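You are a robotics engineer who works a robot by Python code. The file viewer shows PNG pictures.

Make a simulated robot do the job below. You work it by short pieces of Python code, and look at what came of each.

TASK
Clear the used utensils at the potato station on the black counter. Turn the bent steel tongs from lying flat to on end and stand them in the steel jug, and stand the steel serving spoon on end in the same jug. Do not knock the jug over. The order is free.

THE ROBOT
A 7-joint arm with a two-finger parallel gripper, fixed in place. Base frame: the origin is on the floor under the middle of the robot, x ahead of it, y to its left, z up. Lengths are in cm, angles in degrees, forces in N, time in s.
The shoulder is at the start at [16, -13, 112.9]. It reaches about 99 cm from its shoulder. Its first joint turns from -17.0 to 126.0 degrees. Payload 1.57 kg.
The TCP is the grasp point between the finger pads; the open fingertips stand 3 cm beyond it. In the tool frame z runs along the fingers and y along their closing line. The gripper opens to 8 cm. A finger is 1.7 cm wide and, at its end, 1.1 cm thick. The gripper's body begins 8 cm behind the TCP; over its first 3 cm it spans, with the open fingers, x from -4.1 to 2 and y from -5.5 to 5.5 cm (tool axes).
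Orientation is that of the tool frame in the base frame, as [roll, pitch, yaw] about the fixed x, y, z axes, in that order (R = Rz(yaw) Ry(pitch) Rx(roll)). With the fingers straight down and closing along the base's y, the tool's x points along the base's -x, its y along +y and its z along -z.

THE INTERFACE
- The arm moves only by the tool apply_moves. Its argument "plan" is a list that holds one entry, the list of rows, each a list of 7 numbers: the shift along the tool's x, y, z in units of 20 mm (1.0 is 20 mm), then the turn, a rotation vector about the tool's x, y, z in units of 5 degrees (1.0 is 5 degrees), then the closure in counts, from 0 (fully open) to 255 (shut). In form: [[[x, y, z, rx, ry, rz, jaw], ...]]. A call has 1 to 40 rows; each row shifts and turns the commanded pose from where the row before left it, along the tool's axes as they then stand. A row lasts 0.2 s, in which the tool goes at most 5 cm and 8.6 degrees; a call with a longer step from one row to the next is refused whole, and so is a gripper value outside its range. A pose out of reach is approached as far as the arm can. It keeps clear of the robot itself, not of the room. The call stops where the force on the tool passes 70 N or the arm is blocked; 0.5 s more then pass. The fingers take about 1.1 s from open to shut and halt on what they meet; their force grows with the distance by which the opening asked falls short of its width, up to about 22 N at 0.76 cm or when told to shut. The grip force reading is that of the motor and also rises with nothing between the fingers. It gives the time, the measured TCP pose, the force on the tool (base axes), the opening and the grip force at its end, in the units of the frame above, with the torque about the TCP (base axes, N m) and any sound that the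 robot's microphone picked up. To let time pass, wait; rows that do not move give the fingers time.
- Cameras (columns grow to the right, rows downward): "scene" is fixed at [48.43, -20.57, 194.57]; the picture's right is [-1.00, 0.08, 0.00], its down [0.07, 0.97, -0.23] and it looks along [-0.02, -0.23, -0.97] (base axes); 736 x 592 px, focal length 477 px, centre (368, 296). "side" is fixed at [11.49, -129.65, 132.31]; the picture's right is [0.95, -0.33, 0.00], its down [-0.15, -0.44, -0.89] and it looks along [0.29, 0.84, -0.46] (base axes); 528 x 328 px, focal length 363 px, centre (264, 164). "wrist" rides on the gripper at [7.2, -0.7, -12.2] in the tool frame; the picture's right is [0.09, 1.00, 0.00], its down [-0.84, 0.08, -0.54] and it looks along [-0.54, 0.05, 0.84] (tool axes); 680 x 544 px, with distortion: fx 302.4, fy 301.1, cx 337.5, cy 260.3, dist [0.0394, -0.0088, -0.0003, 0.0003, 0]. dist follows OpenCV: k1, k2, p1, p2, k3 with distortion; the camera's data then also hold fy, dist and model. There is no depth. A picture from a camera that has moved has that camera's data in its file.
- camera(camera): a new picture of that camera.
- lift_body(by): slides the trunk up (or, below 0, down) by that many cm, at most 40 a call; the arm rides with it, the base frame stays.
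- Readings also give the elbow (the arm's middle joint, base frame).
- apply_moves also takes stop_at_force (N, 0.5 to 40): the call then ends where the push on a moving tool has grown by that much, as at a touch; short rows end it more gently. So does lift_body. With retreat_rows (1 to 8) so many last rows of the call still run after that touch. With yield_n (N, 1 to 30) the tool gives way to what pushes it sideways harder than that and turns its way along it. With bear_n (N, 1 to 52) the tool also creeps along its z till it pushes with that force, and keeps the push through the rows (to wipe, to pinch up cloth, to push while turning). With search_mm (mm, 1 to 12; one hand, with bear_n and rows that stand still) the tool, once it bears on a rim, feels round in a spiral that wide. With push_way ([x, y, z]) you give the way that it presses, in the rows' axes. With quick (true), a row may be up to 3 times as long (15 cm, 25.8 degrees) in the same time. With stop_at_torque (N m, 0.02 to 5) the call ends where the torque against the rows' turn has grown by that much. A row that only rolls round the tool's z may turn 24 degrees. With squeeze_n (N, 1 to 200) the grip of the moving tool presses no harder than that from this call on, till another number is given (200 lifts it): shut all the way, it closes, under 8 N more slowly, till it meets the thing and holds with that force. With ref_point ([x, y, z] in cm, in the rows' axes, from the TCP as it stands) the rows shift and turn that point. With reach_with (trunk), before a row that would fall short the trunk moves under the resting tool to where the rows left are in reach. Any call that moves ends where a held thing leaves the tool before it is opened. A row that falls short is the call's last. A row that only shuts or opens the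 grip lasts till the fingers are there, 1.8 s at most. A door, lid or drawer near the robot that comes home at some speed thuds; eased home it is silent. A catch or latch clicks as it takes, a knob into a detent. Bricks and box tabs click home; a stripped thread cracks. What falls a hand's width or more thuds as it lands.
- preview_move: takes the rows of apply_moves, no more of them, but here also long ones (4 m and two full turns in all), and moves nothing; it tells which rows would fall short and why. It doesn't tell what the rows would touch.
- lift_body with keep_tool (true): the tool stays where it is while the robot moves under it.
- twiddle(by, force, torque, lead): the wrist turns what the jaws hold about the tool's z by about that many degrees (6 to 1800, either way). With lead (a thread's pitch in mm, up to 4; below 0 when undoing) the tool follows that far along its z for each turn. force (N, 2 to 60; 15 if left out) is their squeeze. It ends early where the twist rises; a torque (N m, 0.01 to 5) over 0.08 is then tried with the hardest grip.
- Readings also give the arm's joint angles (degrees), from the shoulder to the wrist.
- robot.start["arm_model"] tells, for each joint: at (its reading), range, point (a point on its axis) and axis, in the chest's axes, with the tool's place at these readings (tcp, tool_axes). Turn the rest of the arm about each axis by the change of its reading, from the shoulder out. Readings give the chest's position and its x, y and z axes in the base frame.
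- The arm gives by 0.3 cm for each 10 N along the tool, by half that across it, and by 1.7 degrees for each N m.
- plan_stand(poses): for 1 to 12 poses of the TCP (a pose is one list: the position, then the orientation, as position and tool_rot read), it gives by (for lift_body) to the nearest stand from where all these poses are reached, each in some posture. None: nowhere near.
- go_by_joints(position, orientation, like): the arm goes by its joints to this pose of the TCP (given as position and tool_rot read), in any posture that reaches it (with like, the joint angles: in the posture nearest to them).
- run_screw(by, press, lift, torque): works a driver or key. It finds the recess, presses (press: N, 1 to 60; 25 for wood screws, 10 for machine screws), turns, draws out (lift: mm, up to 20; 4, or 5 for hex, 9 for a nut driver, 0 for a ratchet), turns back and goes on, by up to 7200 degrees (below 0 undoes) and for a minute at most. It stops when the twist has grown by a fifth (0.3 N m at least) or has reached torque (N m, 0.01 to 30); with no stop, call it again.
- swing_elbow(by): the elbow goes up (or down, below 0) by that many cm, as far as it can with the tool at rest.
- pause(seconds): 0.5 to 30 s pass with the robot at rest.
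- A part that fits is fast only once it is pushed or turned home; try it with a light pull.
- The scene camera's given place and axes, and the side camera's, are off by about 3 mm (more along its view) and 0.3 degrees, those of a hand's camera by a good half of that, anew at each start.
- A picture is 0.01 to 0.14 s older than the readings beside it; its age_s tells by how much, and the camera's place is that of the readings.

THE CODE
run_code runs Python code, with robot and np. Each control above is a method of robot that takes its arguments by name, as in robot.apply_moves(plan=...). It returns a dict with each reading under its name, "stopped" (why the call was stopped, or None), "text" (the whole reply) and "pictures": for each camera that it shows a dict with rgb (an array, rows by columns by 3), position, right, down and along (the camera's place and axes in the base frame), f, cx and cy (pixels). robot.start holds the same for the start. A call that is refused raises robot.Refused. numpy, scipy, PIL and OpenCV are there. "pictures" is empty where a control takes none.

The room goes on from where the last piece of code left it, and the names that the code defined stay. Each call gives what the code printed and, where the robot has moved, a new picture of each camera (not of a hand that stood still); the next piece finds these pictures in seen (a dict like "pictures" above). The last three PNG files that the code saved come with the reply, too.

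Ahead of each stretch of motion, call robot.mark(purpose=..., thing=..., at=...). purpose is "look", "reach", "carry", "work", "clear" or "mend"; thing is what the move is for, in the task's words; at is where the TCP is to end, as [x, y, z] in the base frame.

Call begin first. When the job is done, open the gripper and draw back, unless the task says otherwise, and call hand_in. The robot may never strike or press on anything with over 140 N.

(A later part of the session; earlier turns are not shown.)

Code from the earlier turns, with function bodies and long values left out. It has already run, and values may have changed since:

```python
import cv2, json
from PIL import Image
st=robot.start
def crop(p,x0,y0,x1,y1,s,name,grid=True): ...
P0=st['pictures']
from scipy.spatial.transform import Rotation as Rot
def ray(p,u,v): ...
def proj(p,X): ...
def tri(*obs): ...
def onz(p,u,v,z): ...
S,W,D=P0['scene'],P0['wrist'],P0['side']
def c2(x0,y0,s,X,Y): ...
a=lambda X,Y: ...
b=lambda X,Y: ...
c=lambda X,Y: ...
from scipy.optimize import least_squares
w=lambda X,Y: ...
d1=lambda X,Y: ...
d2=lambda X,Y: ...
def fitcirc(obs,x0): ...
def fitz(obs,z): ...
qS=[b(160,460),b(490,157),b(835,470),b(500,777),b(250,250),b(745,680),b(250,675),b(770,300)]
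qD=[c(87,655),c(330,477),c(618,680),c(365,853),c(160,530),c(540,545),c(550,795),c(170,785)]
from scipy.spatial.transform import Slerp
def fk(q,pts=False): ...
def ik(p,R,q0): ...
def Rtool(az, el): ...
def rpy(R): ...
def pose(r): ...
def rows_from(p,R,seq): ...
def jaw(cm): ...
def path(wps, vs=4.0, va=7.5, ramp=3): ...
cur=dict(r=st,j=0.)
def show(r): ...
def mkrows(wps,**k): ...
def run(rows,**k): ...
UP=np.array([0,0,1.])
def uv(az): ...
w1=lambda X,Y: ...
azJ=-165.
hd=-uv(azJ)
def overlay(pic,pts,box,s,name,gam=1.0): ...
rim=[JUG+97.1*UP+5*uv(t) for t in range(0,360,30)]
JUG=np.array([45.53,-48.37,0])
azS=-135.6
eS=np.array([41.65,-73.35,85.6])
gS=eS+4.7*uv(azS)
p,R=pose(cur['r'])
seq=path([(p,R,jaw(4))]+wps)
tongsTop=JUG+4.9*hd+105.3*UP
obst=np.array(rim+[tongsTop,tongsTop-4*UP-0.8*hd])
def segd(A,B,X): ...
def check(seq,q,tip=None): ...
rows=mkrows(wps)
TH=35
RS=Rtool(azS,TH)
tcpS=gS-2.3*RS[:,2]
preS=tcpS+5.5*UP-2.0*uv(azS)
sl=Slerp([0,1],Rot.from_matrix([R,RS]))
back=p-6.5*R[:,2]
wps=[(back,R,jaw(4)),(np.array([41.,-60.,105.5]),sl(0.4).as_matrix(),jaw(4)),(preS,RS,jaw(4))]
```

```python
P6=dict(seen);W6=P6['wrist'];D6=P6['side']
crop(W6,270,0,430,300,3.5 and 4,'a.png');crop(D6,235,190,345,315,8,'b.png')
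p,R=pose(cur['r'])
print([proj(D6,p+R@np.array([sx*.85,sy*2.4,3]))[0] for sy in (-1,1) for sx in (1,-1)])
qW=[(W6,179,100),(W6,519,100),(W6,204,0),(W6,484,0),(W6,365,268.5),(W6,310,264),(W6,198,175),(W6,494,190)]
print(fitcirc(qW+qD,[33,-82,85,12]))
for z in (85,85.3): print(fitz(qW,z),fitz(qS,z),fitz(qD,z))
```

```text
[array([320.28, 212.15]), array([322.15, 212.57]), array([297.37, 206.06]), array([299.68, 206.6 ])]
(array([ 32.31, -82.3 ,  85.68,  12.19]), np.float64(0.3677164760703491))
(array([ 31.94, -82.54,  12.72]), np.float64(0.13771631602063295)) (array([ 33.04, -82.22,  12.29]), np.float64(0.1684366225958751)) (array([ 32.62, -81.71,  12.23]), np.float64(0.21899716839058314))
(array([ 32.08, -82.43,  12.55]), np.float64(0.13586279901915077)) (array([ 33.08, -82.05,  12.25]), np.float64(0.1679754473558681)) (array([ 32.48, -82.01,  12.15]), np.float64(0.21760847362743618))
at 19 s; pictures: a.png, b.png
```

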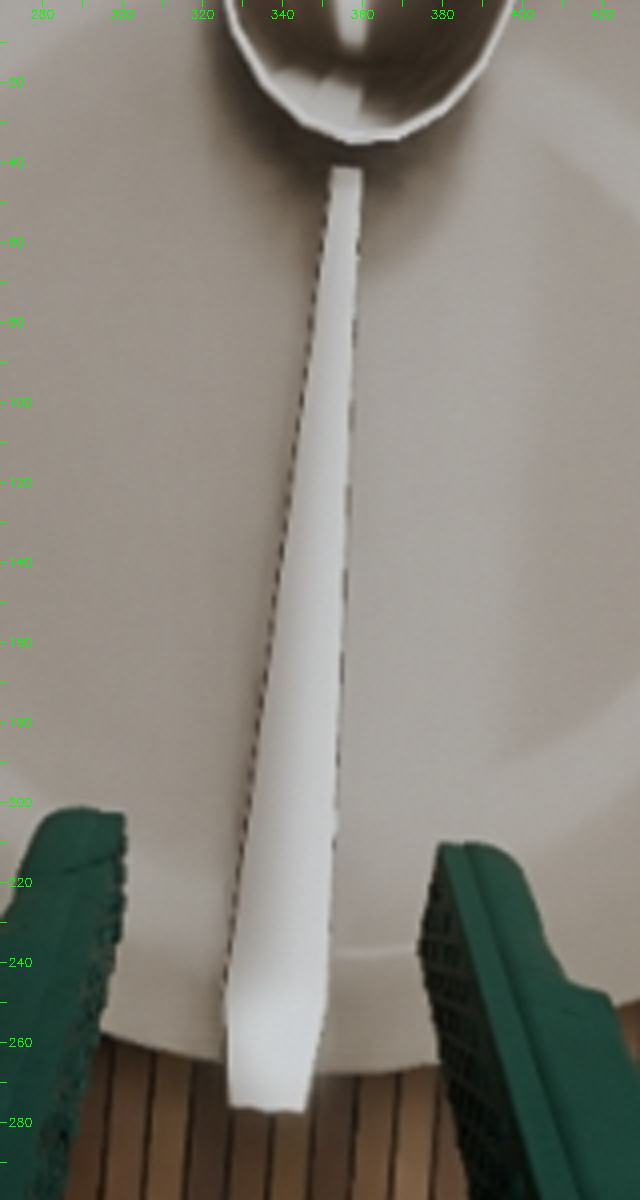

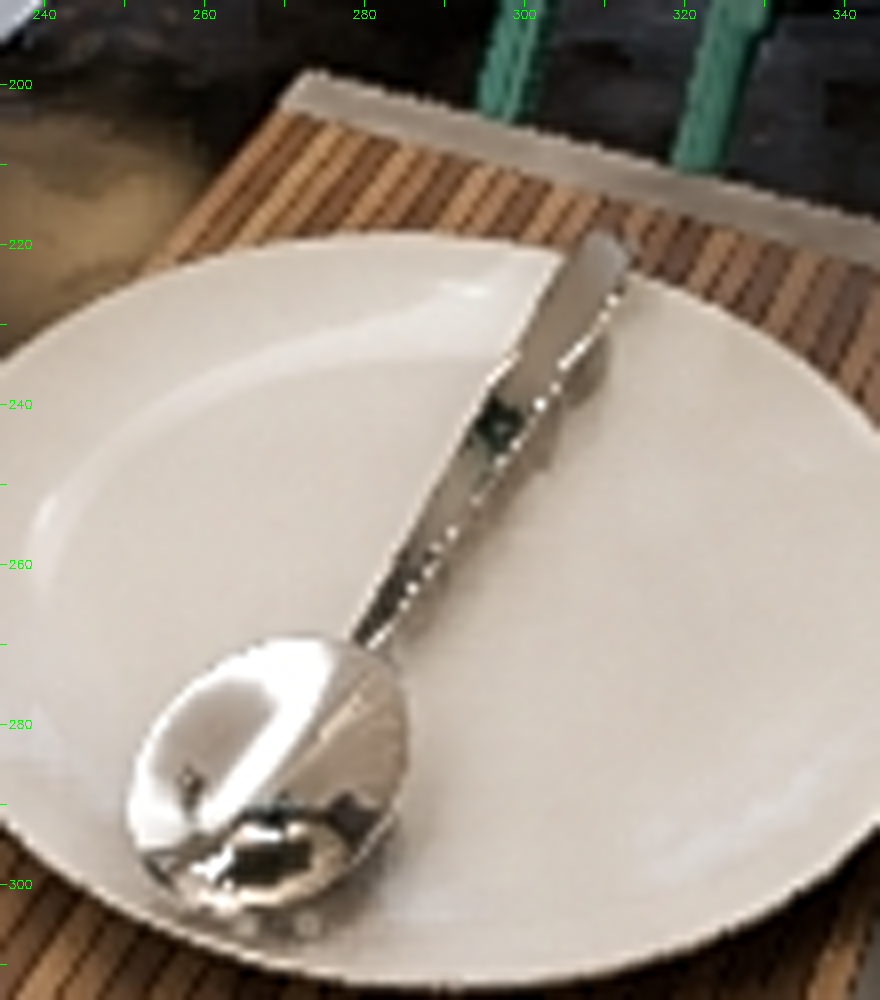

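```python
w6=lambda X,Y:(W6,)+c2(270,0,4,X,Y)
d6=lambda X,Y:(D6,)+c2(235,190,8,X,Y)
print('end',tri(w6(267,1110),d6(618,232)),tri(w6(267,1110),d6(618,248)))
print('bowl back',tri(w6(352,144),d6(352,648)),tri(w6(352,144),d6(352,664)))
for z in (83.3,83.6,84):
    print(z,np.linalg.norm(onz(W6,173,332,z)-onz(W6,486.5,351,z)),np.linalg.norm(onz(S,396,244,z)-onz(S,323,185.5,z)))
for z in (85.3,85.8):
    e=onz(*w6(267,1110),z);m=onz(*w6(277,1000),z);n=onz(*w6(347,170),z);u=n-m
    print(z,e,m,n,np.degrees(np.arctan2(u[1],u[0])),np.linalg.norm(n-e),'width',np.linalg.norm(onz(*w6(226,1000),z)-onz(*w6(328,1003),z)))
print('bowl width',np.linalg.norm(onz(*b(590,243),85.8)-onz(*b(690,350),85.8)),'len',np.linalg.norm(onz(*b(263,693),85.7)-onz(*b(712,228),86)))
# handle height along its length from the side view
e=onz(*w6(267,1110),85.7);n=onz(*w6(347,170),85.5);us=(n-e);us[2]=0;us/=np.linalg.norm(us);nn=np.cross(us,UP)
for px in [(618,232),(585,285),(502,420),(440,520),(367,638)]:
    o,d=ray(*d6(*px));X=o+d*((e-o)@nn)/(d@nn);print(round((X-e)@us,1),round(X[2],2))
```

```text
end (array([ 41.66, -73.31,  86.16]), [0.04, 0.04]) (array([ 41.67, -73.3 ,  85.63]), [0.06, 0.06])
bowl back (array([ 29.38, -85.31,  86.26]), [0.11, 0.11]) (array([ 29.27, -85.47,  86.  ]), [0.17, 0.17])
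83.3 24.41253939553035 24.0774091826435
83.6 24.107255451442857 24.01249300798013
84 23.70021019265952 23.92593810842897
85.3 [ 41.61 -73.25  85.3 ] [ 40.15 -74.65  85.3 ] [ 29.07 -85.46  85.3 ] -135.71633667952045 17.49674130847068 width 1.8641793339378077
85.8 [ 41.62 -73.27  85.8 ] [ 40.2  -74.64  85.8 ] [ 29.37 -85.2   85.8 ] -135.71633667952042 17.09890726325761 width 1.8217923549942556
bowl width 5.599519375551122 len 24.644392807031576
-0.3 85.93
2.2 85.85
7.9 85.62
11.7 85.49
15.9 85.34
at 19 s; pictures: none, as the robot has not moved
```

```python
azS=-135.7;RS=Rtool(azS,TH)
eS=np.array([41.62,-73.27,85.6]);gS=eS+5.7*uv(azS);tcpS=gS-2.3*RS[:,2]
robot.mark(purpose='reach',thing='steel serving spoon',at=[float(x) for x in tcpS])
r=run(mkrows([(tcpS,RS,jaw(3.2))],vs=2.0,ramp=2),stop_at_force=4.0)
p,R=pose(r);err=RS.T@(p-tcpS);print(tcpS,err)
if not r['stopped'] and abs(err[1])<0.45 and abs(p[2]-tcpS[2])<0.3:
    r=run([[0,0,0,0,0,0,255.]])
```

```text
clock: 22.3
position: [38.36, -76.38, 87.61]
tool_rot: [-180.0, -35.2, -135.8]
force: [-0.3, -0.2, -0.1]
ft_torque: [0.0, 0.01, -0.01]
opening: 3.37
grasp_force: 0.1
joint angles: [43.2, 62.1, -27.6, 80.5, -18.3, 35.2, -85.2]
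elbow: [41.99, -39.89, 128.92]
joints allow a turn about the tool's z of: [310.0, -110.0]
trunk travel left (down, up): [-70.4, 8.6]
chest position: [16.15, -0.15, 112.9]
chest axes: [[1.0, 0.0, -0.0005], [0.0, 1.0, 0.0006], [0.0005, -0.0006, 1.0]]
[ 38.48 -76.33  87.48] [ 0.17  0.05 -0.03]
clock: 22.9
position: [38.43, -76.28, 87.53]
tool_rot: [179.6, -34.8, -135.5]
force: [0.6, 0.6, -0.3]
mean force: [-0.12, 0.28, 0.33]
ft_torque: [0.03, -0.08, -0.01]
opening: 1.57
grasp_force: 21.8
joint angles: [43.6, 62.1, -27.2, 80.3, -18.2, 35.5, -85.6]
elbow: [41.86, -39.94, 128.84]
joints allow a turn about the tool's z of: [310.0, -110.0]
trunk travel left (down, up): [-70.4, 8.6]
chest position: [16.15, -0.15, 112.9]
chest axes: [[1.0, 0.0, -0.0005], [0.0, 1.0, 0.0005], [0.0005, -0.0005, 1.0]]
at 23 s; pictures: scene, wrist, side
```

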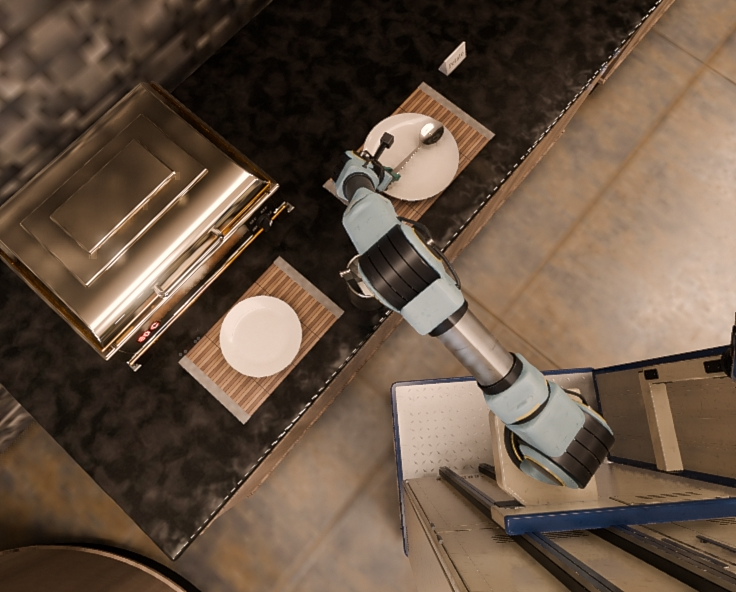

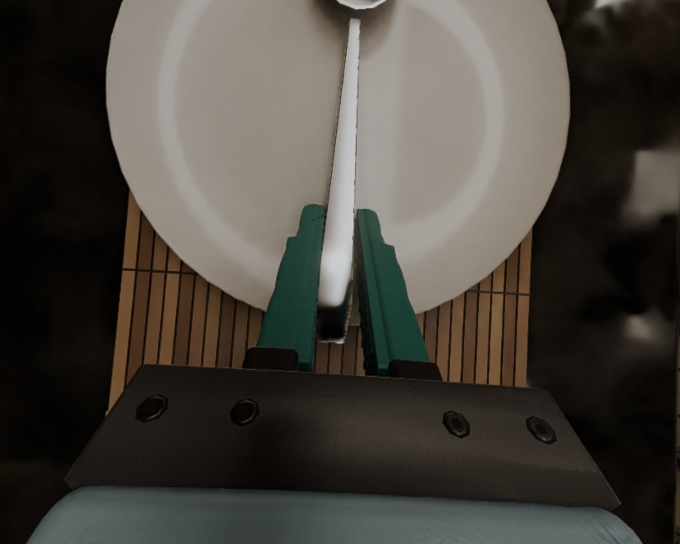

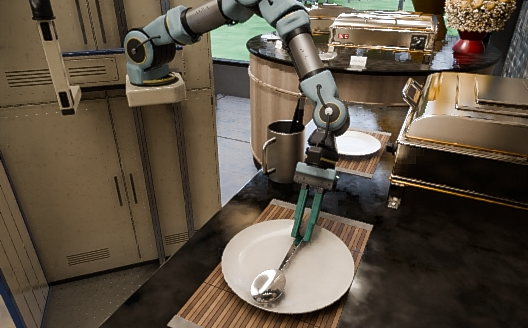

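```python
P7=dict(seen);W7=P7['wrist']
print('end',tri(w6(267,1110),(W7,331,342.5)),'neck',tri(w6(347,170),(W7,354.7,18.5)))
pG,RG=pose(cur['r'])
endS=RG.T@(eS+0.1*UP-pG);tipS=RG.T@(eS+24.6*uv(azS)+0.25*UP-pG)
print(endS,tipS,[RG.T@(onz(W7,*x)-pG) for x in [(331,342.5,85.8),(354.7,18.5,85.4)]])
RK=Rtool(azJ,TH-90-3);RK2=Rtool(azJ,TH-90-13)
pK=JUG-1.2*hd+100.5*UP-RK@tipS
pK2=JUG-1.3*hd+83.6*UP-RK2@tipS
sl=Slerp([0,1],Rot.from_matrix([RG,RK]))
wps=[(pG+4.5*UP,RG,255),(np.array([41.,-62.,115.]),sl(0.55).as_matrix(),255),(pK,RK,255)]
seq=path([(pG,RG,255)]+wps,va=7.0);seq2=path([(pK,RK,255),(pK2,RK2,255)])
q=check(seq+seq2,np.array(cur['r']['joint angles']),tipS)
print(robot.preview_move(plan=[rows_from(pG,RG,seq+seq2)])['text'])
```

```text
end (array([ 41.54, -73.22,  86.71]), [0.14, 0.14]) neck (array([ 28.42, -85.88,  84.33]), [0.1, 0.1])
[-4.65 -0.08 -1.  ] [15.64 -0.09 12.92] [array([-4.75,  0.2 , -1.19]), array([9.42, 0.15, 9.14])]
[ 38.43 -76.28  88.64] fing 20.3 body 17.1 cam 24.2 fore 15.2 wrist [ 48. -67. 107.] [ 45.  61. -25.  80. -21.  37. -84.] (array([ 24.01, -90.45,  86.96]), 47.3)
[ 38.43 -76.28  90.85] fing 20.2 body 18.0 cam 24.8 fore 16.7 wrist [ 48. -67. 109.] [ 46.  58. -23.  81. -24.  39. -84.] (array([ 24.01, -90.45,  89.17]), 47.3)
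[ 38.47 -76.12  94.16] fing 20.4 body 19.4 cam 26.0 fore 18.9 wrist [ 48. -67. 113.] [ 47.  54. -21.  81. -26.  41. -84.] (array([ 24.03, -90.24,  92.28]), 47.1)
[ 38.68 -75.15  97.9 ] fing 20.9 body 20.8 cam 27.5 fore 22.0 wrist [ 47. -67. 117.] [ 50.  49. -16.  82. -25.  45. -86.] (array([ 24.17, -88.98,  94.8 ]), 45.9)
[ 39.02 -73.58 101.42] fing 21.3 body 21.6 cam 29.1 fore 25.3 wrist [ 46. -67. 122.] [ 54.  43. -11.  83. -23.  48. -89.] (array([ 24.53, -86.85,  96.39]), 43.8)
[ 39.39 -71.78 104.46] fing 20.8 body 22.7 cam 30.4 fore 28.4 wrist [ 44. -66. 126.] [ 58.  39.  -6.  85. -18.  51. -91.] (array([ 25.15, -84.3 ,  97.26]), 41.3)
[ 39.75 -69.97 107.01] fing 19.6 body 23.8 cam 31.4 fore 31.0 wrist [ 42. -66. 129.] [ 62.  35.  -2.  86. -13.  54. -94.] (array([ 26.  , -81.63,  97.72]), 38.6)
[ 40.09 -68.15 109.24] fing 18.6 body 24.9 cam 32.2 fore 33.3 wrist [ 41. -65. 132.] [ 66.  32.   2.  87.  -7.  56. -96.] (array([ 27.06, -78.86,  97.98]), 35.6)
[ 40.41 -66.32 111.23] fing 18.0 body 25.5 cam 32.7 fore 35.2 wrist [ 39. -65. 134.] [ 69.  29.   4.  88.  -0.  58. -99.] (array([ 28.31, -75.98,  98.13]), 32.5)
[ 40.7  -64.47 113.01] fing 17.7 body 25.6 cam 33.0 fore 36.8 wrist [ 37. -64. 135.] [  72.   26.    6.   90.    7.   59. -102.] (array([ 29.74, -73.03,  98.24]), 29.3)
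[ 40.94 -62.6  114.57] fing 17.7 body 25.8 cam 33.0 fore 38.1 wrist [ 35. -63. 136.] [  74.   24.    7.   92.   14.   61. -104.] (array([ 31.31, -69.99,  98.31]), 25.9)
[ 41.12 -60.69 115.9 ] fing 17.5 body 25.9 cam 32.7 fore 39.0 wrist [ 33. -62. 137.] [  76.   22.    7.   94.   21.   62. -107.] (array([ 32.99, -66.87,  98.38]), 22.4)
[ 41.28 -58.75 117.17] fing 16.5 body 26.0 cam 32.4 fore 39.7 wrist [ 31. -61. 137.] [  78.   19.    7.   97.   29.   64. -110.] (array([ 34.81, -63.71,  98.6 ]), 18.7)
[ 41.43 -56.79 118.33] fing 15.8 body 26.0 cam 31.7 fore 40.2 wrist [ 29. -60. 137.] [  80.   17.    7.  101.   36.   66. -113.] (array([ 36.74, -60.51,  98.95]), 15.0)
[ 41.56 -54.8  119.32] fing 15.4 body 26.0 cam 30.8 fore 40.3 wrist [ 27. -59. 136.] [  81.   15.    6.  105.   43.   68. -116.] (array([ 38.75, -57.3 ,  99.38]), 11.2)
[ 41.67 -52.78 120.06] fing 15.2 body 25.8 cam 29.7 fore 40.1 wrist [ 26. -57. 135.] [  82.   13.    6.  109.   50.   70. -119.] (array([ 40.81, -54.1 ,  99.84]), 7.4)
[ 41.73 -51.04 120.47] fing 15.1 body 25.4 cam 28.6 fore 39.6 wrist [ 25. -56. 134.] [  83.   12.    5.  113.   55.   72. -122.] (array([ 42.6 , -51.38, 100.2 ]), 4.2)
[ 41.76 -49.87 120.59] fing 15.1 body 25.2 cam 27.7 fore 39.2 wrist [ 24. -55. 133.] [  83.   11.    4.  116.   59.   73. -124.] (array([ 43.78, -49.58, 100.41]), 2.1)
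[ 41.77 -49.28 120.61] fing 15.1 body 25.0 cam 27.3 fore 38.9 wrist [ 23. -54. 133.] [  83.   11.    4.  117.   61.   74. -125.] (array([ 44.37, -48.68, 100.5 ]), 1.2)
[ 41.59 -49.33 119.68] fing 14.3 body 24.4 cam 26.5 fore 38.4 wrist [ 23. -54. 131.] [  83.   12.    3.  118.   62.   73. -127.] (array([ 44.37, -48.68,  99.6 ]), 1.2)
[ 41.23 -49.43 117.82] fing 12.9 body 23.2 cam 24.9 fore 37.4 wrist [ 22. -54. 129.] [  83.   14.    2.  120.   63.   73. -131.] (array([ 44.36, -48.68,  97.79]), 1.2)
[ 40.69 -49.57 115.03] fing 11.0 body 21.7 cam 22.6 fore 35.0 wrist [ 22. -55. 126.] [  84.   17.    2.  122.   65.   73. -137.] (array([ 44.35, -48.69,  95.1 ]), 1.2)
[ 40.06 -49.74 111.77] fing 9.4 body 20.0 cam 20.4 fore 32.5 wrist [ 21. -55. 122.] [  85.   22.    2.  123.   67.   72. -143.] (array([ 44.34, -48.69,  91.97]), 1.2)
[ 39.43 -49.91 108.52] fing 8.7 body 17.3 cam 18.6 fore 30.3 wrist [ 20. -55. 118.] [  86.   26.    1.  124.   68.   72. -149.] (array([ 44.32, -48.69,  88.87]), 1.3)
[ 38.88 -50.05 105.73] fing 7.6 body 15.2 cam 17.6 fore 28.8 wrist [ 19. -55. 115.] [  87.   31.    1.  124.   70.   73. -154.] (array([ 44.3 , -48.7 ,  86.23]), 1.3)
[ 38.52 -50.15 103.87] fing 5.8 body 14.0 cam 17.2 fore 27.9 wrist [ 18. -56. 112.] [  88.   34.    1.  124.   70.   73. -157.] (array([ 44.28, -48.7 ,  84.47]), 1.3)
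[ 38.34 -50.2  102.94] fing 4.9 body 13.4 cam 17.1 fore 27.5 wrist [ 18. -56. 111.] [  88.   35.    1.  124.   71.   73. -159.] (array([ 44.27, -48.71,  83.6 ]), 1.3)
every row is in reach
at 23 s; pictures: scene, wrist, side
```

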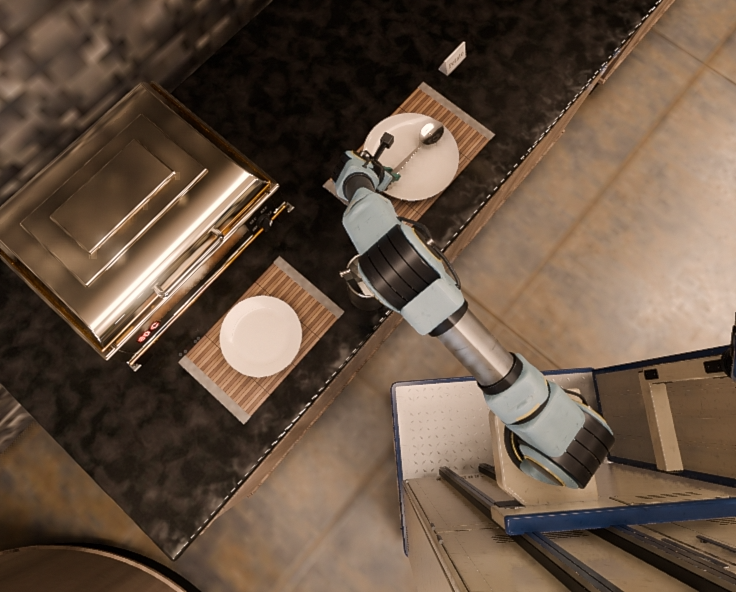

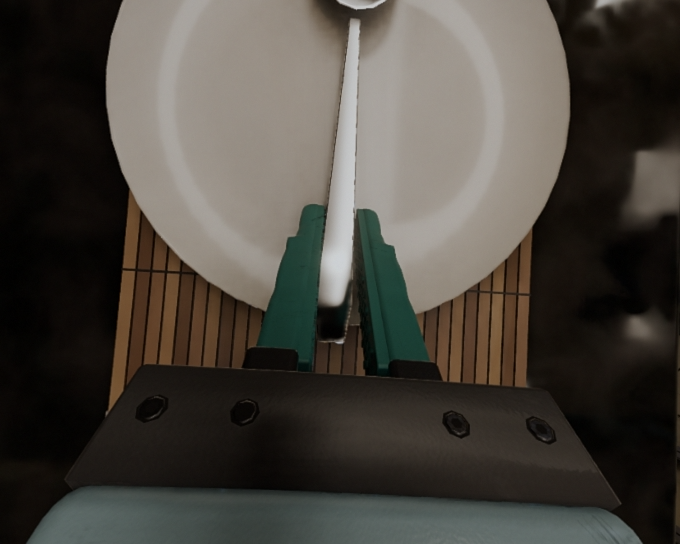

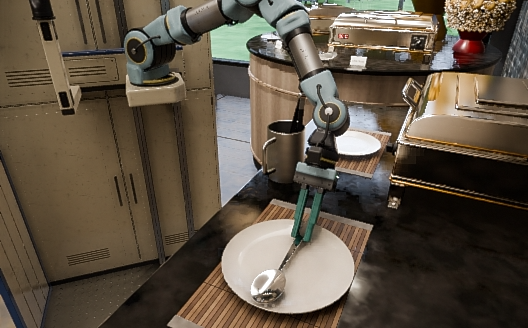

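```python
tipS[1]=0.05;endS[1]=0.1
pK=JUG-1.2*hd+100.5*UP-RK@tipS
wps=[(pG+4.5*UP,RG,255),(np.array([41.,-62.,116.]),sl(0.55).as_matrix(),255),(pK,RK,255)]
robot.mark(purpose='carry',thing='steel serving spoon',at=[float(x) for x in pK2])
r=run(mkrows(wps,va=7.0));print(pK,rpy(RK))
```

```text
clock: 24.7
position: [39.64, -69.84, 108.2]
tool_rot: [-175.1, -11.5, -143.4]
force: [0.3, 0.9, -0.2]
ft_torque: [0.0, 0.0, -0.01]
opening: 0.0
grasp_force: 17.6
joint angles: [53.6, 34.3, -14.9, 85.7, -2.3, 53.5, -101.4]
elbow: [30.42, -34.42, 143.82]
joints allow a turn about the tool's z of: [320.0, -100.0]
trunk travel left (down, up): [-70.4, 8.6]
chest position: [16.13, -0.14, 112.95]
chest axes: [[1.0, 0.0001, -0.0004], [-0.0001, 1.0, 0.0004], [0.0004, -0.0004, 1.0]]
stopped in row 8: the held thing left the tool; the commanded pose is now the measured one
[ 41.81 -49.42 120.61] [-180.   58. -165.]
at 25 s; pictures: scene, wrist, side
```

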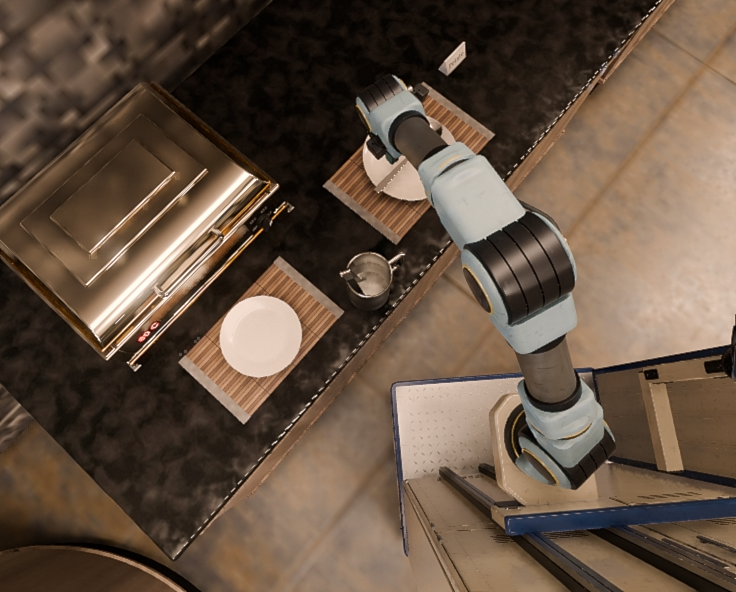

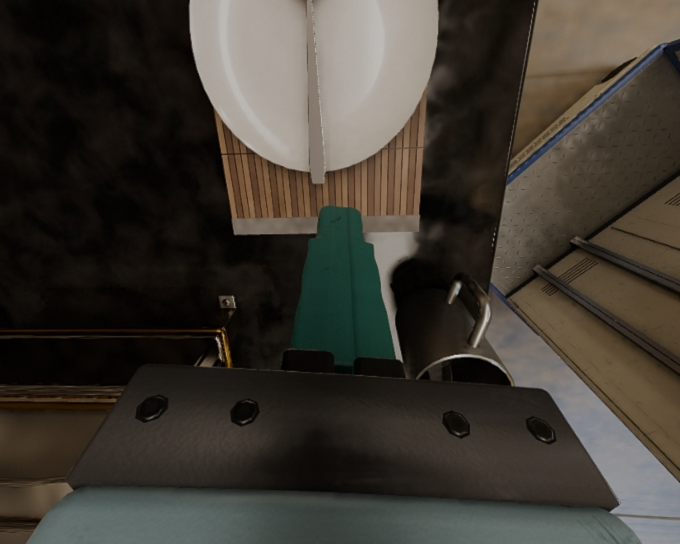

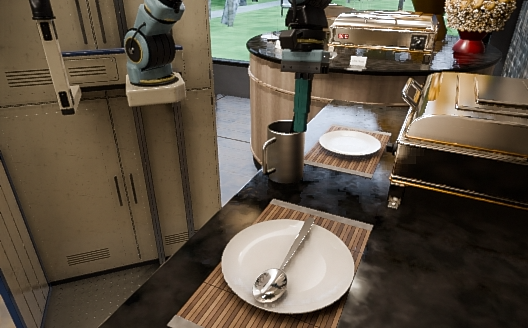

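```python
P8=dict(seen)
def multi(pics,box,s,name,gam=1.):
    x0,y0,x1,y1=box
    Image.fromarray(np.hstack([cv2.resize((255*(p['rgb'][y0:y1,x0:x1]/255.)**gam).astype(np.uint8),None,fx=s,fy=s,interpolation=cv2.INTER_CUBIC) for p in pics])).save(name)
multi([P6['side'],P7['side'],P8['side']],(243,205,328,312),6,'a.png')
q=dict(W7);q['rgb']=(255*(W7['rgb']/255.)**.7).astype(np.uint8)
crop(q,270,170,410,360,6,'b.png')
multi([P6['wrist'],P7['wrist'],P8['wrist']],(280,0,410,290),3,'c.png',.8)
```

```text
at 25 s; pictures: a.png, b.png, c.png
```

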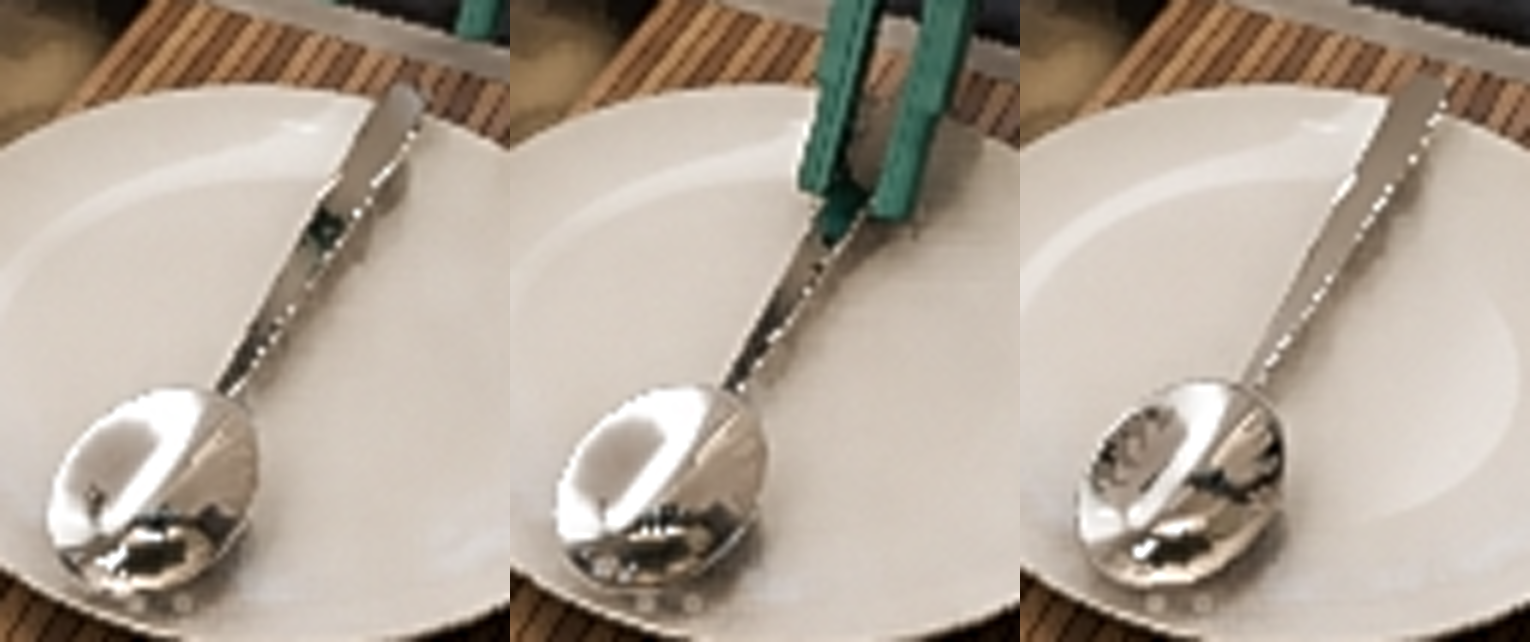

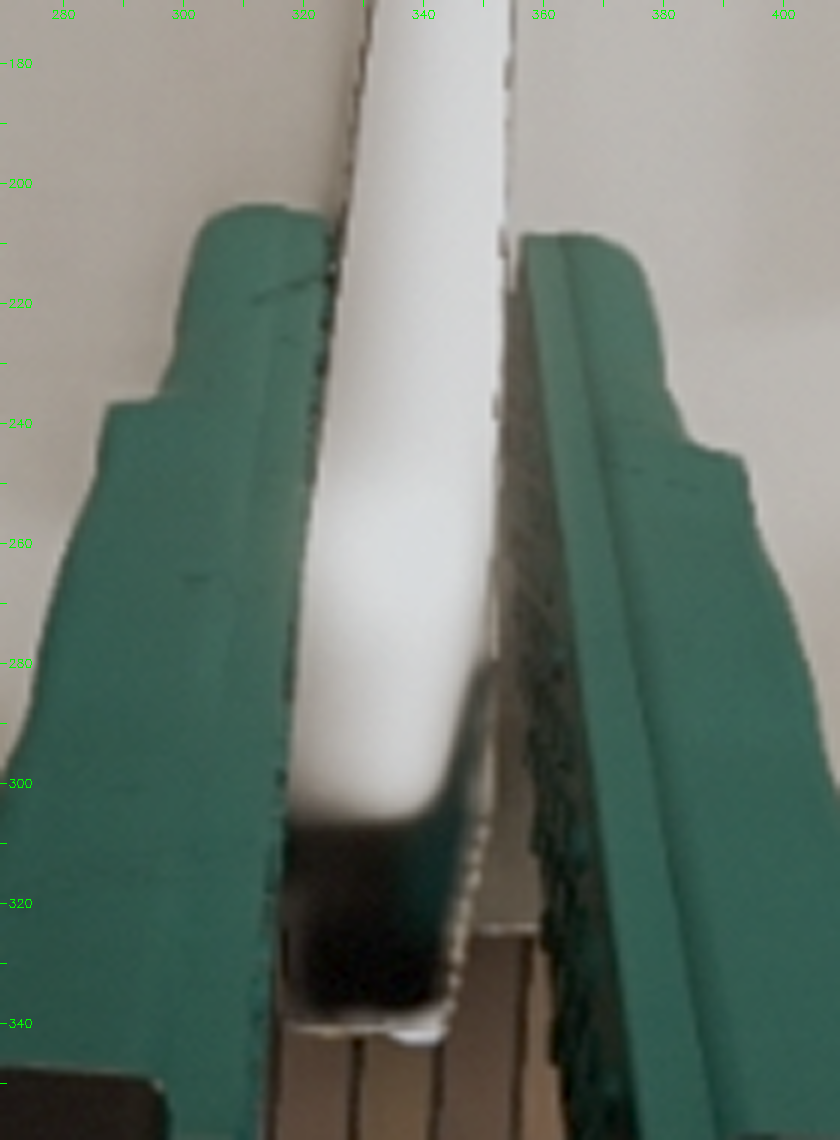

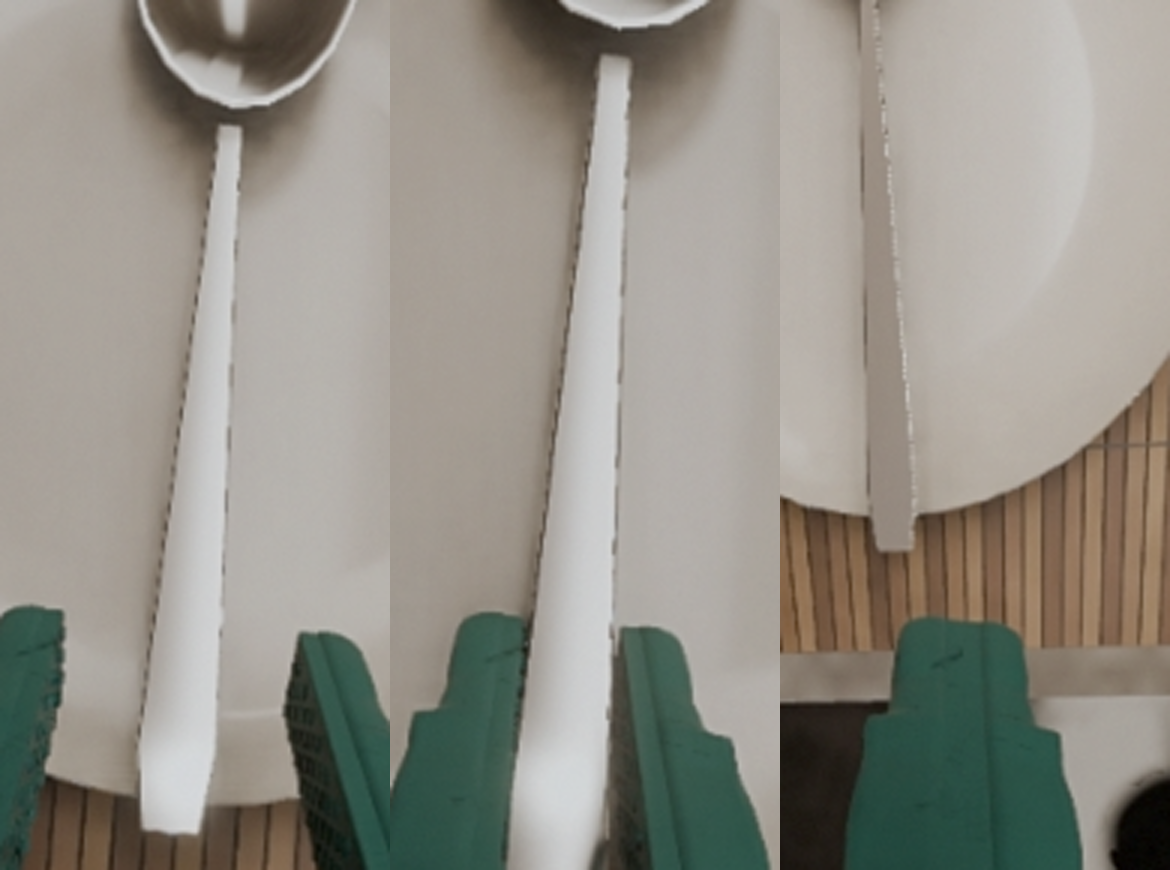

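```python
p0,R0=pose(st)
def camT(W_,pp,RR,dt,dr=np.zeros(3)):
    q=dict(W_);M=RR@Rot.from_rotvec(dr).as_matrix()@RR.T
    q['position']=np.array(W_['position'])+RR@dt
    for k in('right','down','along'):q[k]=M@np.array(W_[k])
    return q
obs=[(8.01,-1,1,261,199),(8.01,1,1,417,213.3),(4.61,-1,1,294,202.7),(4.61,1,1,385,210.7),(3.99,-1,1,300.3,203),(3.99,1,1,378.8,210.3),(1.57,-1,1,324.3,205),(1.57,1,1,356.3,208.3),(8.01,-1,-1,263,228),(8.01,1,-1,410,241),(4.61,1,-1,379.7,238),(3.99,1,-1,374,237)]
def f(x):
    q=camT(W,p0,R0,x[:3],np.radians(x[3:]))
    return np.r_[np.concatenate([proj(q,p0+R0@[sx*.85,sy*o/2,3])[0]-[u_,v_] for o,sy,sx,u_,v_ in obs]),x[3:]*4]
rr=least_squares(f,np.zeros(6));print(rr.x,np.abs(rr.fun).max());dt=rr.x[:3]
p8,R8=pose(cur['r']);W8=P8['wrist']
p6,R6=np.array([41.04,-74.48,92.96]),Rot.from_euler('xyz',[-179.8,-35.2,-135.4],degrees=True).as_matrix()
for k in (0,1):
    A6,A7,A8=camT(W6,p6,R6,k*dt),camT(W7,pG,RG,k*dt),camT(W8,p8,R8,k*dt)
    print(k,'string L',tri((A6,183.5,228.5),(A7,122,270),(A8,221,153.5)),'R',tri((A6,491,251),(A7,529,294),(A8,423.5,147.5)))
    q8=[(A8,190,20),(A8,438.5,20),(A8,300,171.5),(A8,340,169),(A8,214,107),(A8,427,88)]
    print(' rim',fitcirc([(A6,)+x[1:] for x in qW]+q8+[(A7,106,80),(A7,570,100),(A7,355,325),(A7,128,191),(A7,532,228)],[33,-82,85,12]))
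    for z in(85.4,85.9):
        e=onz(A8,317.7,183,z);n=onz(A8,310,10,z-.5);u=n-e;print('  ',z,e,np.degrees(np.arctan2(u[1],u[0])),'old',onz(A6,336.3,277,z))
crop(P8['scene'],350,140,440,215,10,'a.png');crop(P0['scene'],350,140,440,215,10,'b.png');crop(W8,180,0,450,245,4,'c.png')
```

```text
[-0.34 -0.02  0.73  0.02 -0.06 -0.01] 1.3671737217066493
0 string L (array([ 47.88, -83.67,  83.42]), [0.09, 0.1, 0.17]) R (array([ 30.75, -66.51,  83.31]), [0.06, 0.04, 0.03])
 rim (array([ 32.16, -82.25,  85.54,  12.36]), np.float64(0.2658792806419168))
   85.4 [ 41.87 -72.82  85.4 ] -135.7086348393881 old [ 41.61 -73.25  85.4 ]
   85.9 [ 41.79 -72.81  85.9 ] -135.70548610027888 old [ 41.62 -73.27  85.9 ]
1 string L (array([ 47.83, -83.66,  82.8 ]), [0.08, 0.04, 0.06]) R (array([ 30.86, -66.65,  82.78]), [0.14, 0.09, 0.22])
 rim (array([ 32.19, -82.28,  84.83,  12.32]), np.float64(0.27949919632567877))
   85.4 [ 41.94 -72.75  85.4 ] -135.70368450041306 old [ 41.54 -73.4   85.4 ]
   85.9 [ 41.85 -72.75  85.9 ] -135.70039632842926 old [ 41.55 -73.42  85.9 ]
at 25 s; pictures: a.png, b.png, c.png
```

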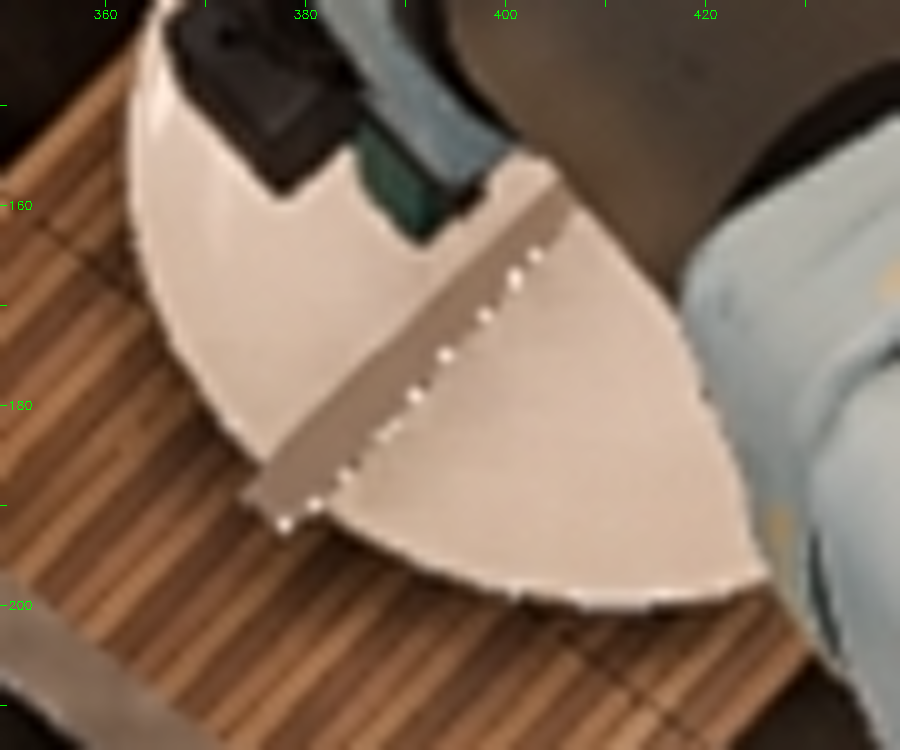

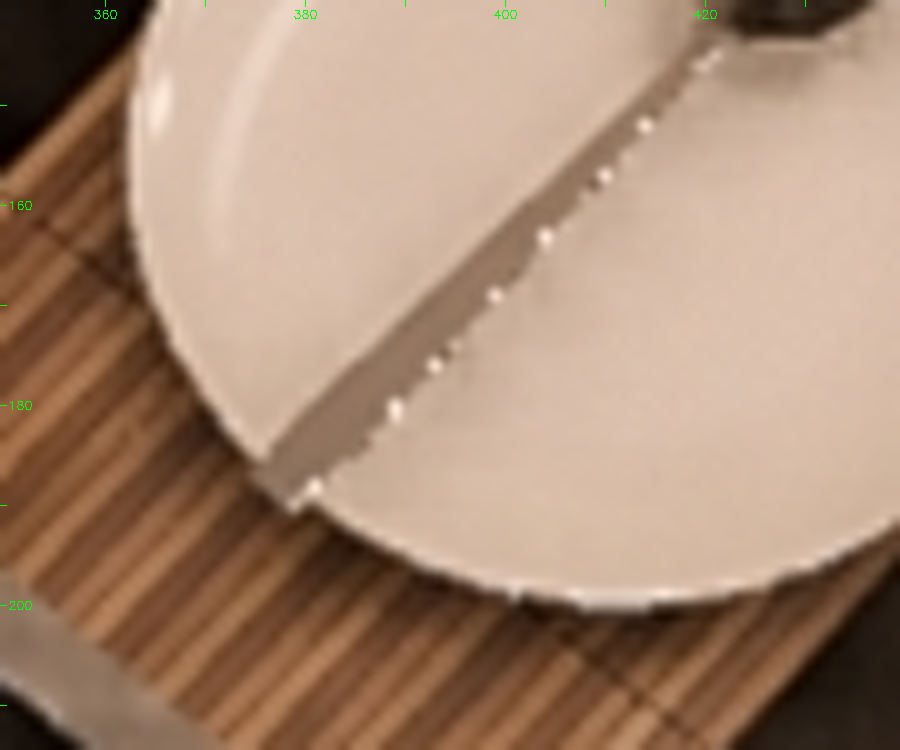

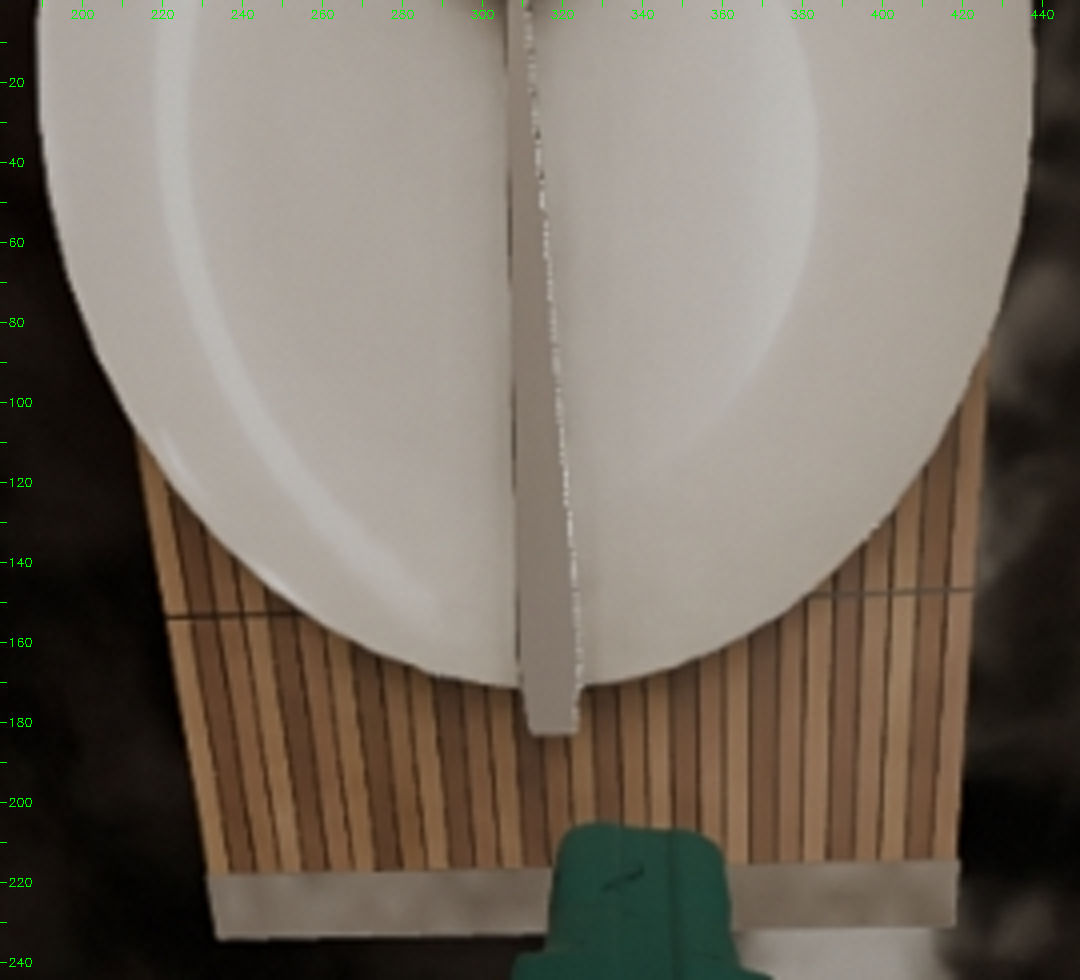

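```python
cur['j']=255.
eS=np.array([41.92,-72.76,85.0]);gS=eS+7.8*uv(azS);gS[2]=84.6
tcpS=gS-2.0*RS[:,2];print(tcpS,'corner',tcpS+RS@[-.85,0,3])
robot.mark(purpose='mend',thing='steel serving spoon',at=[float(x) for x in tcpS])
rows=mkrows([(tcpS+2.0*UP,RS,jaw(3.4))],vs=3.5)
for i,x in enumerate(rows): x[6]=float(np.interp(i,[-1,3],[255,jaw(3.4)]))
r=run(rows)
p,R=pose(r);print(RS.T@(p-tcpS-2*UP))
```

```text
[ 37.16 -77.41  86.24] corner [ 36.43 -78.12  83.29]
clock: 27.0
position: [37.19, -77.29, 88.12]
tool_rot: [179.9, -35.0, -135.5]
force: [0.0, 0.0, -0.3]
ft_torque: [0.04, 0.0, -0.02]
opening: 3.41
grasp_force: 0.0
joint angles: [45.1, 61.7, -27.2, 79.9, -18.1, 35.1, -87.3]
elbow: [40.91, -40.52, 128.98]
joints allow a turn about the tool's z of: [310.0, -110.0]
trunk travel left (down, up): [-70.4, 8.6]
chest position: [16.14, -0.15, 112.95]
chest axes: [[1.0, 0.0, -0.0005], [0.0, 1.0, 0.0005], [0.0005, -0.0005, 1.0]]
[-0.15  0.06  0.04]
at 27 s; pictures: scene, wrist, side
```

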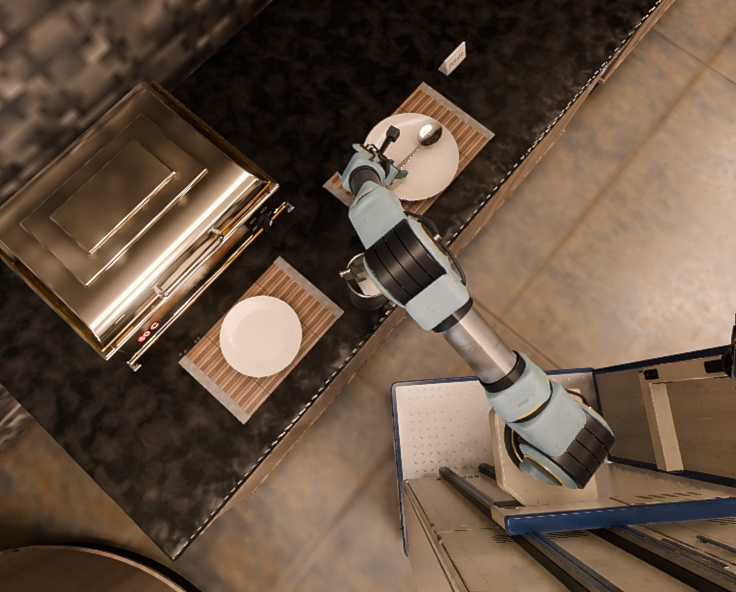

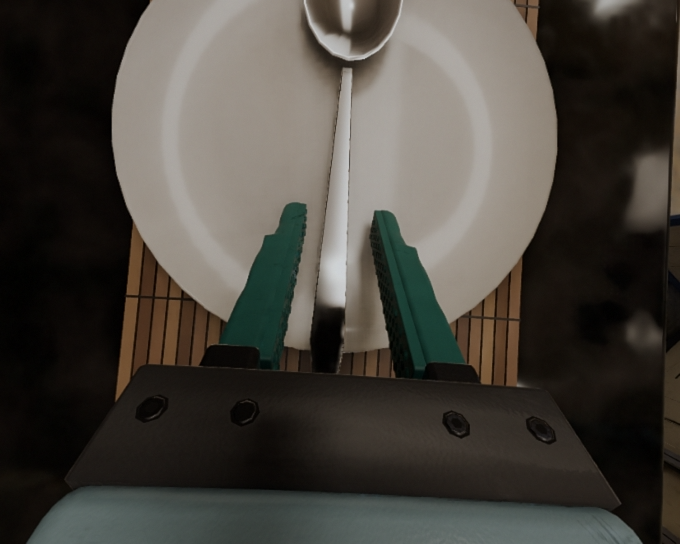

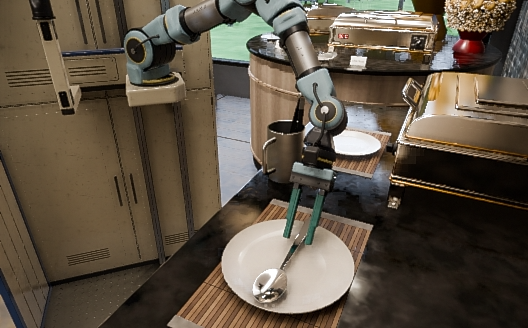

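```python
P9=dict(seen);p9,R9=pose(cur['r'])
A9=camT(P9['wrist'],p9,R9,dt)
print([R9.T@(onz(A9,*x)-p9) for x in [(335,235,84.7),(347,68,84.4),(328,330,84.9)]])
p,R=p9,R9
dz=np.cumsum([.4,.4,.35,.25,.2,.2,.2,.2,.2,.2])
rows=rows_from(p,R,[(p-d*UP-0.12*min(1,d/0.8)*R[:,1],R,jaw(3.4)) for d in dz])
r=run(rows,stop_at_force=3.5)
p,R=pose(r);print('corner',p+R@[-.85,0,3])
```

```text
[array([-0.82, -0.22,  3.6 ]), array([ 6.94, -0.25,  9.4 ]), array([-5.02, -0.22,  0.42])]
clock: 28.5
position: [37.25, -77.52, 87.24]
tool_rot: [179.9, -35.0, -135.5]
force: [0.7, 0.4, 0.1]
ft_torque: [0.02, 0.01, -0.01]
opening: 3.41
grasp_force: 0.0
joint angles: [45.3, 62.9, -27.0, 79.3, -18.1, 34.7, -86.8]
elbow: [41.28, -40.55, 128.1]
joints allow a turn about the tool's z of: [310.0, -110.0]
trunk travel left (down, up): [-70.4, 8.6]
chest position: [16.15, -0.15, 112.94]
chest axes: [[1.0, 0.0, -0.0005], [0.0, 1.0, 0.0005], [0.0005, -0.0005, 1.0]]
stopped in row 5: the force on the tool changed by as much as was asked; the commanded pose now lies on the row's line, as far along as the tool got
corner [ 36.52 -78.23  84.3 ]
at 29 s; pictures: scene, wrist, side
```

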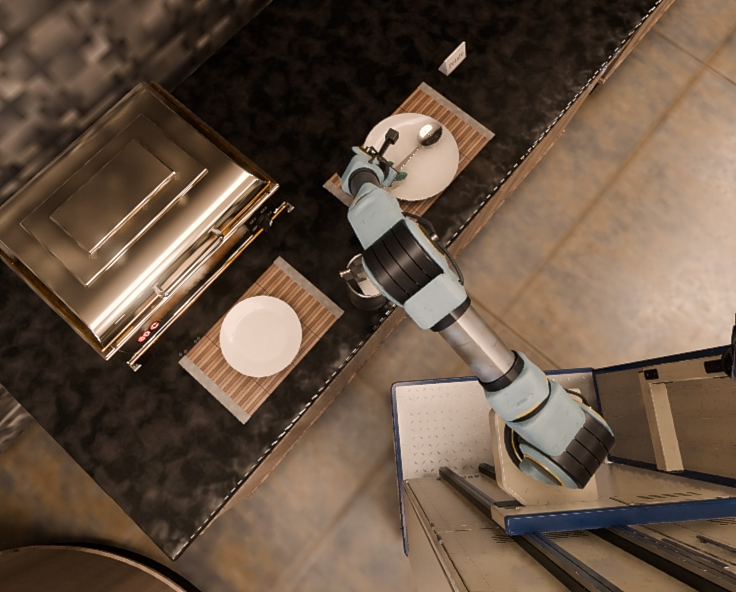

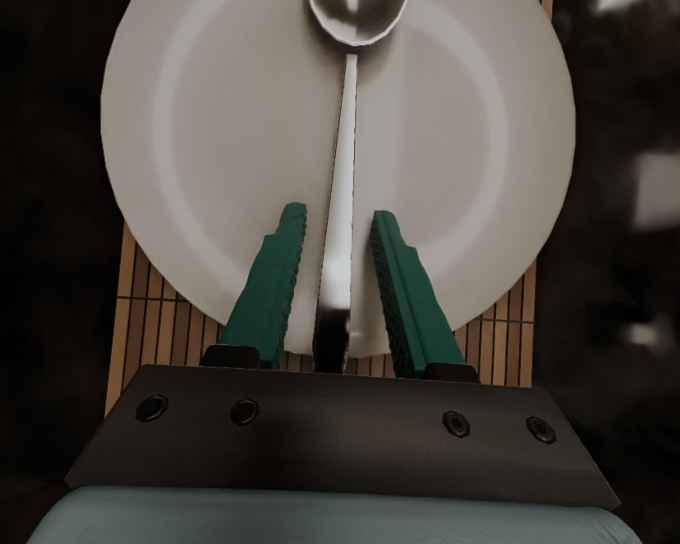

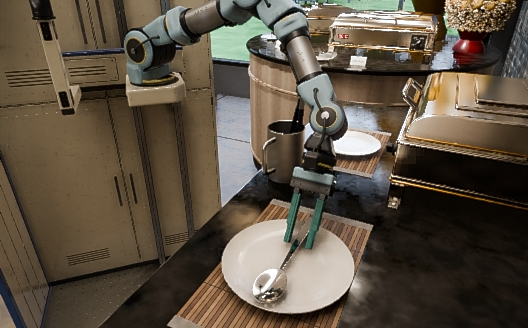

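```python
P10=dict(seen);p10,R10=pose(cur['r'])
p,R=p10,R10
rows=rows_from(p,R,[(p-0.2*UP,R,jaw(3.4))])+[[0,0,0,0,0,0,255.]]+[[0,0,0,0,0,0,255.]]*2
r=run(rows)
```

```text
clock: 29.8
position: [37.21, -77.54, 87.22]
tool_rot: [180.0, -35.0, -135.8]
force: [0.1, 1.6, 5.1]
mean force: [-0.41, 1.21, 5.45]
ft_torque: [0.02, 0.09, -0.01]
opening: 1.52
grasp_force: 21.5
joint angles: [45.0, 63.1, -27.3, 79.2, -18.3, 34.6, -86.3]
elbow: [41.32, -40.85, 128.11]
joints allow a turn about the tool's z of: [310.0, -110.0]
trunk travel left (down, up): [-70.4, 8.6]
chest position: [16.13, -0.13, 112.95]
chest axes: [[1.0, 0.0, -0.0004], [0.0, 1.0, 0.0003], [0.0004, -0.0003, 1.0]]
at 30 s; pictures: scene, wrist, side
```

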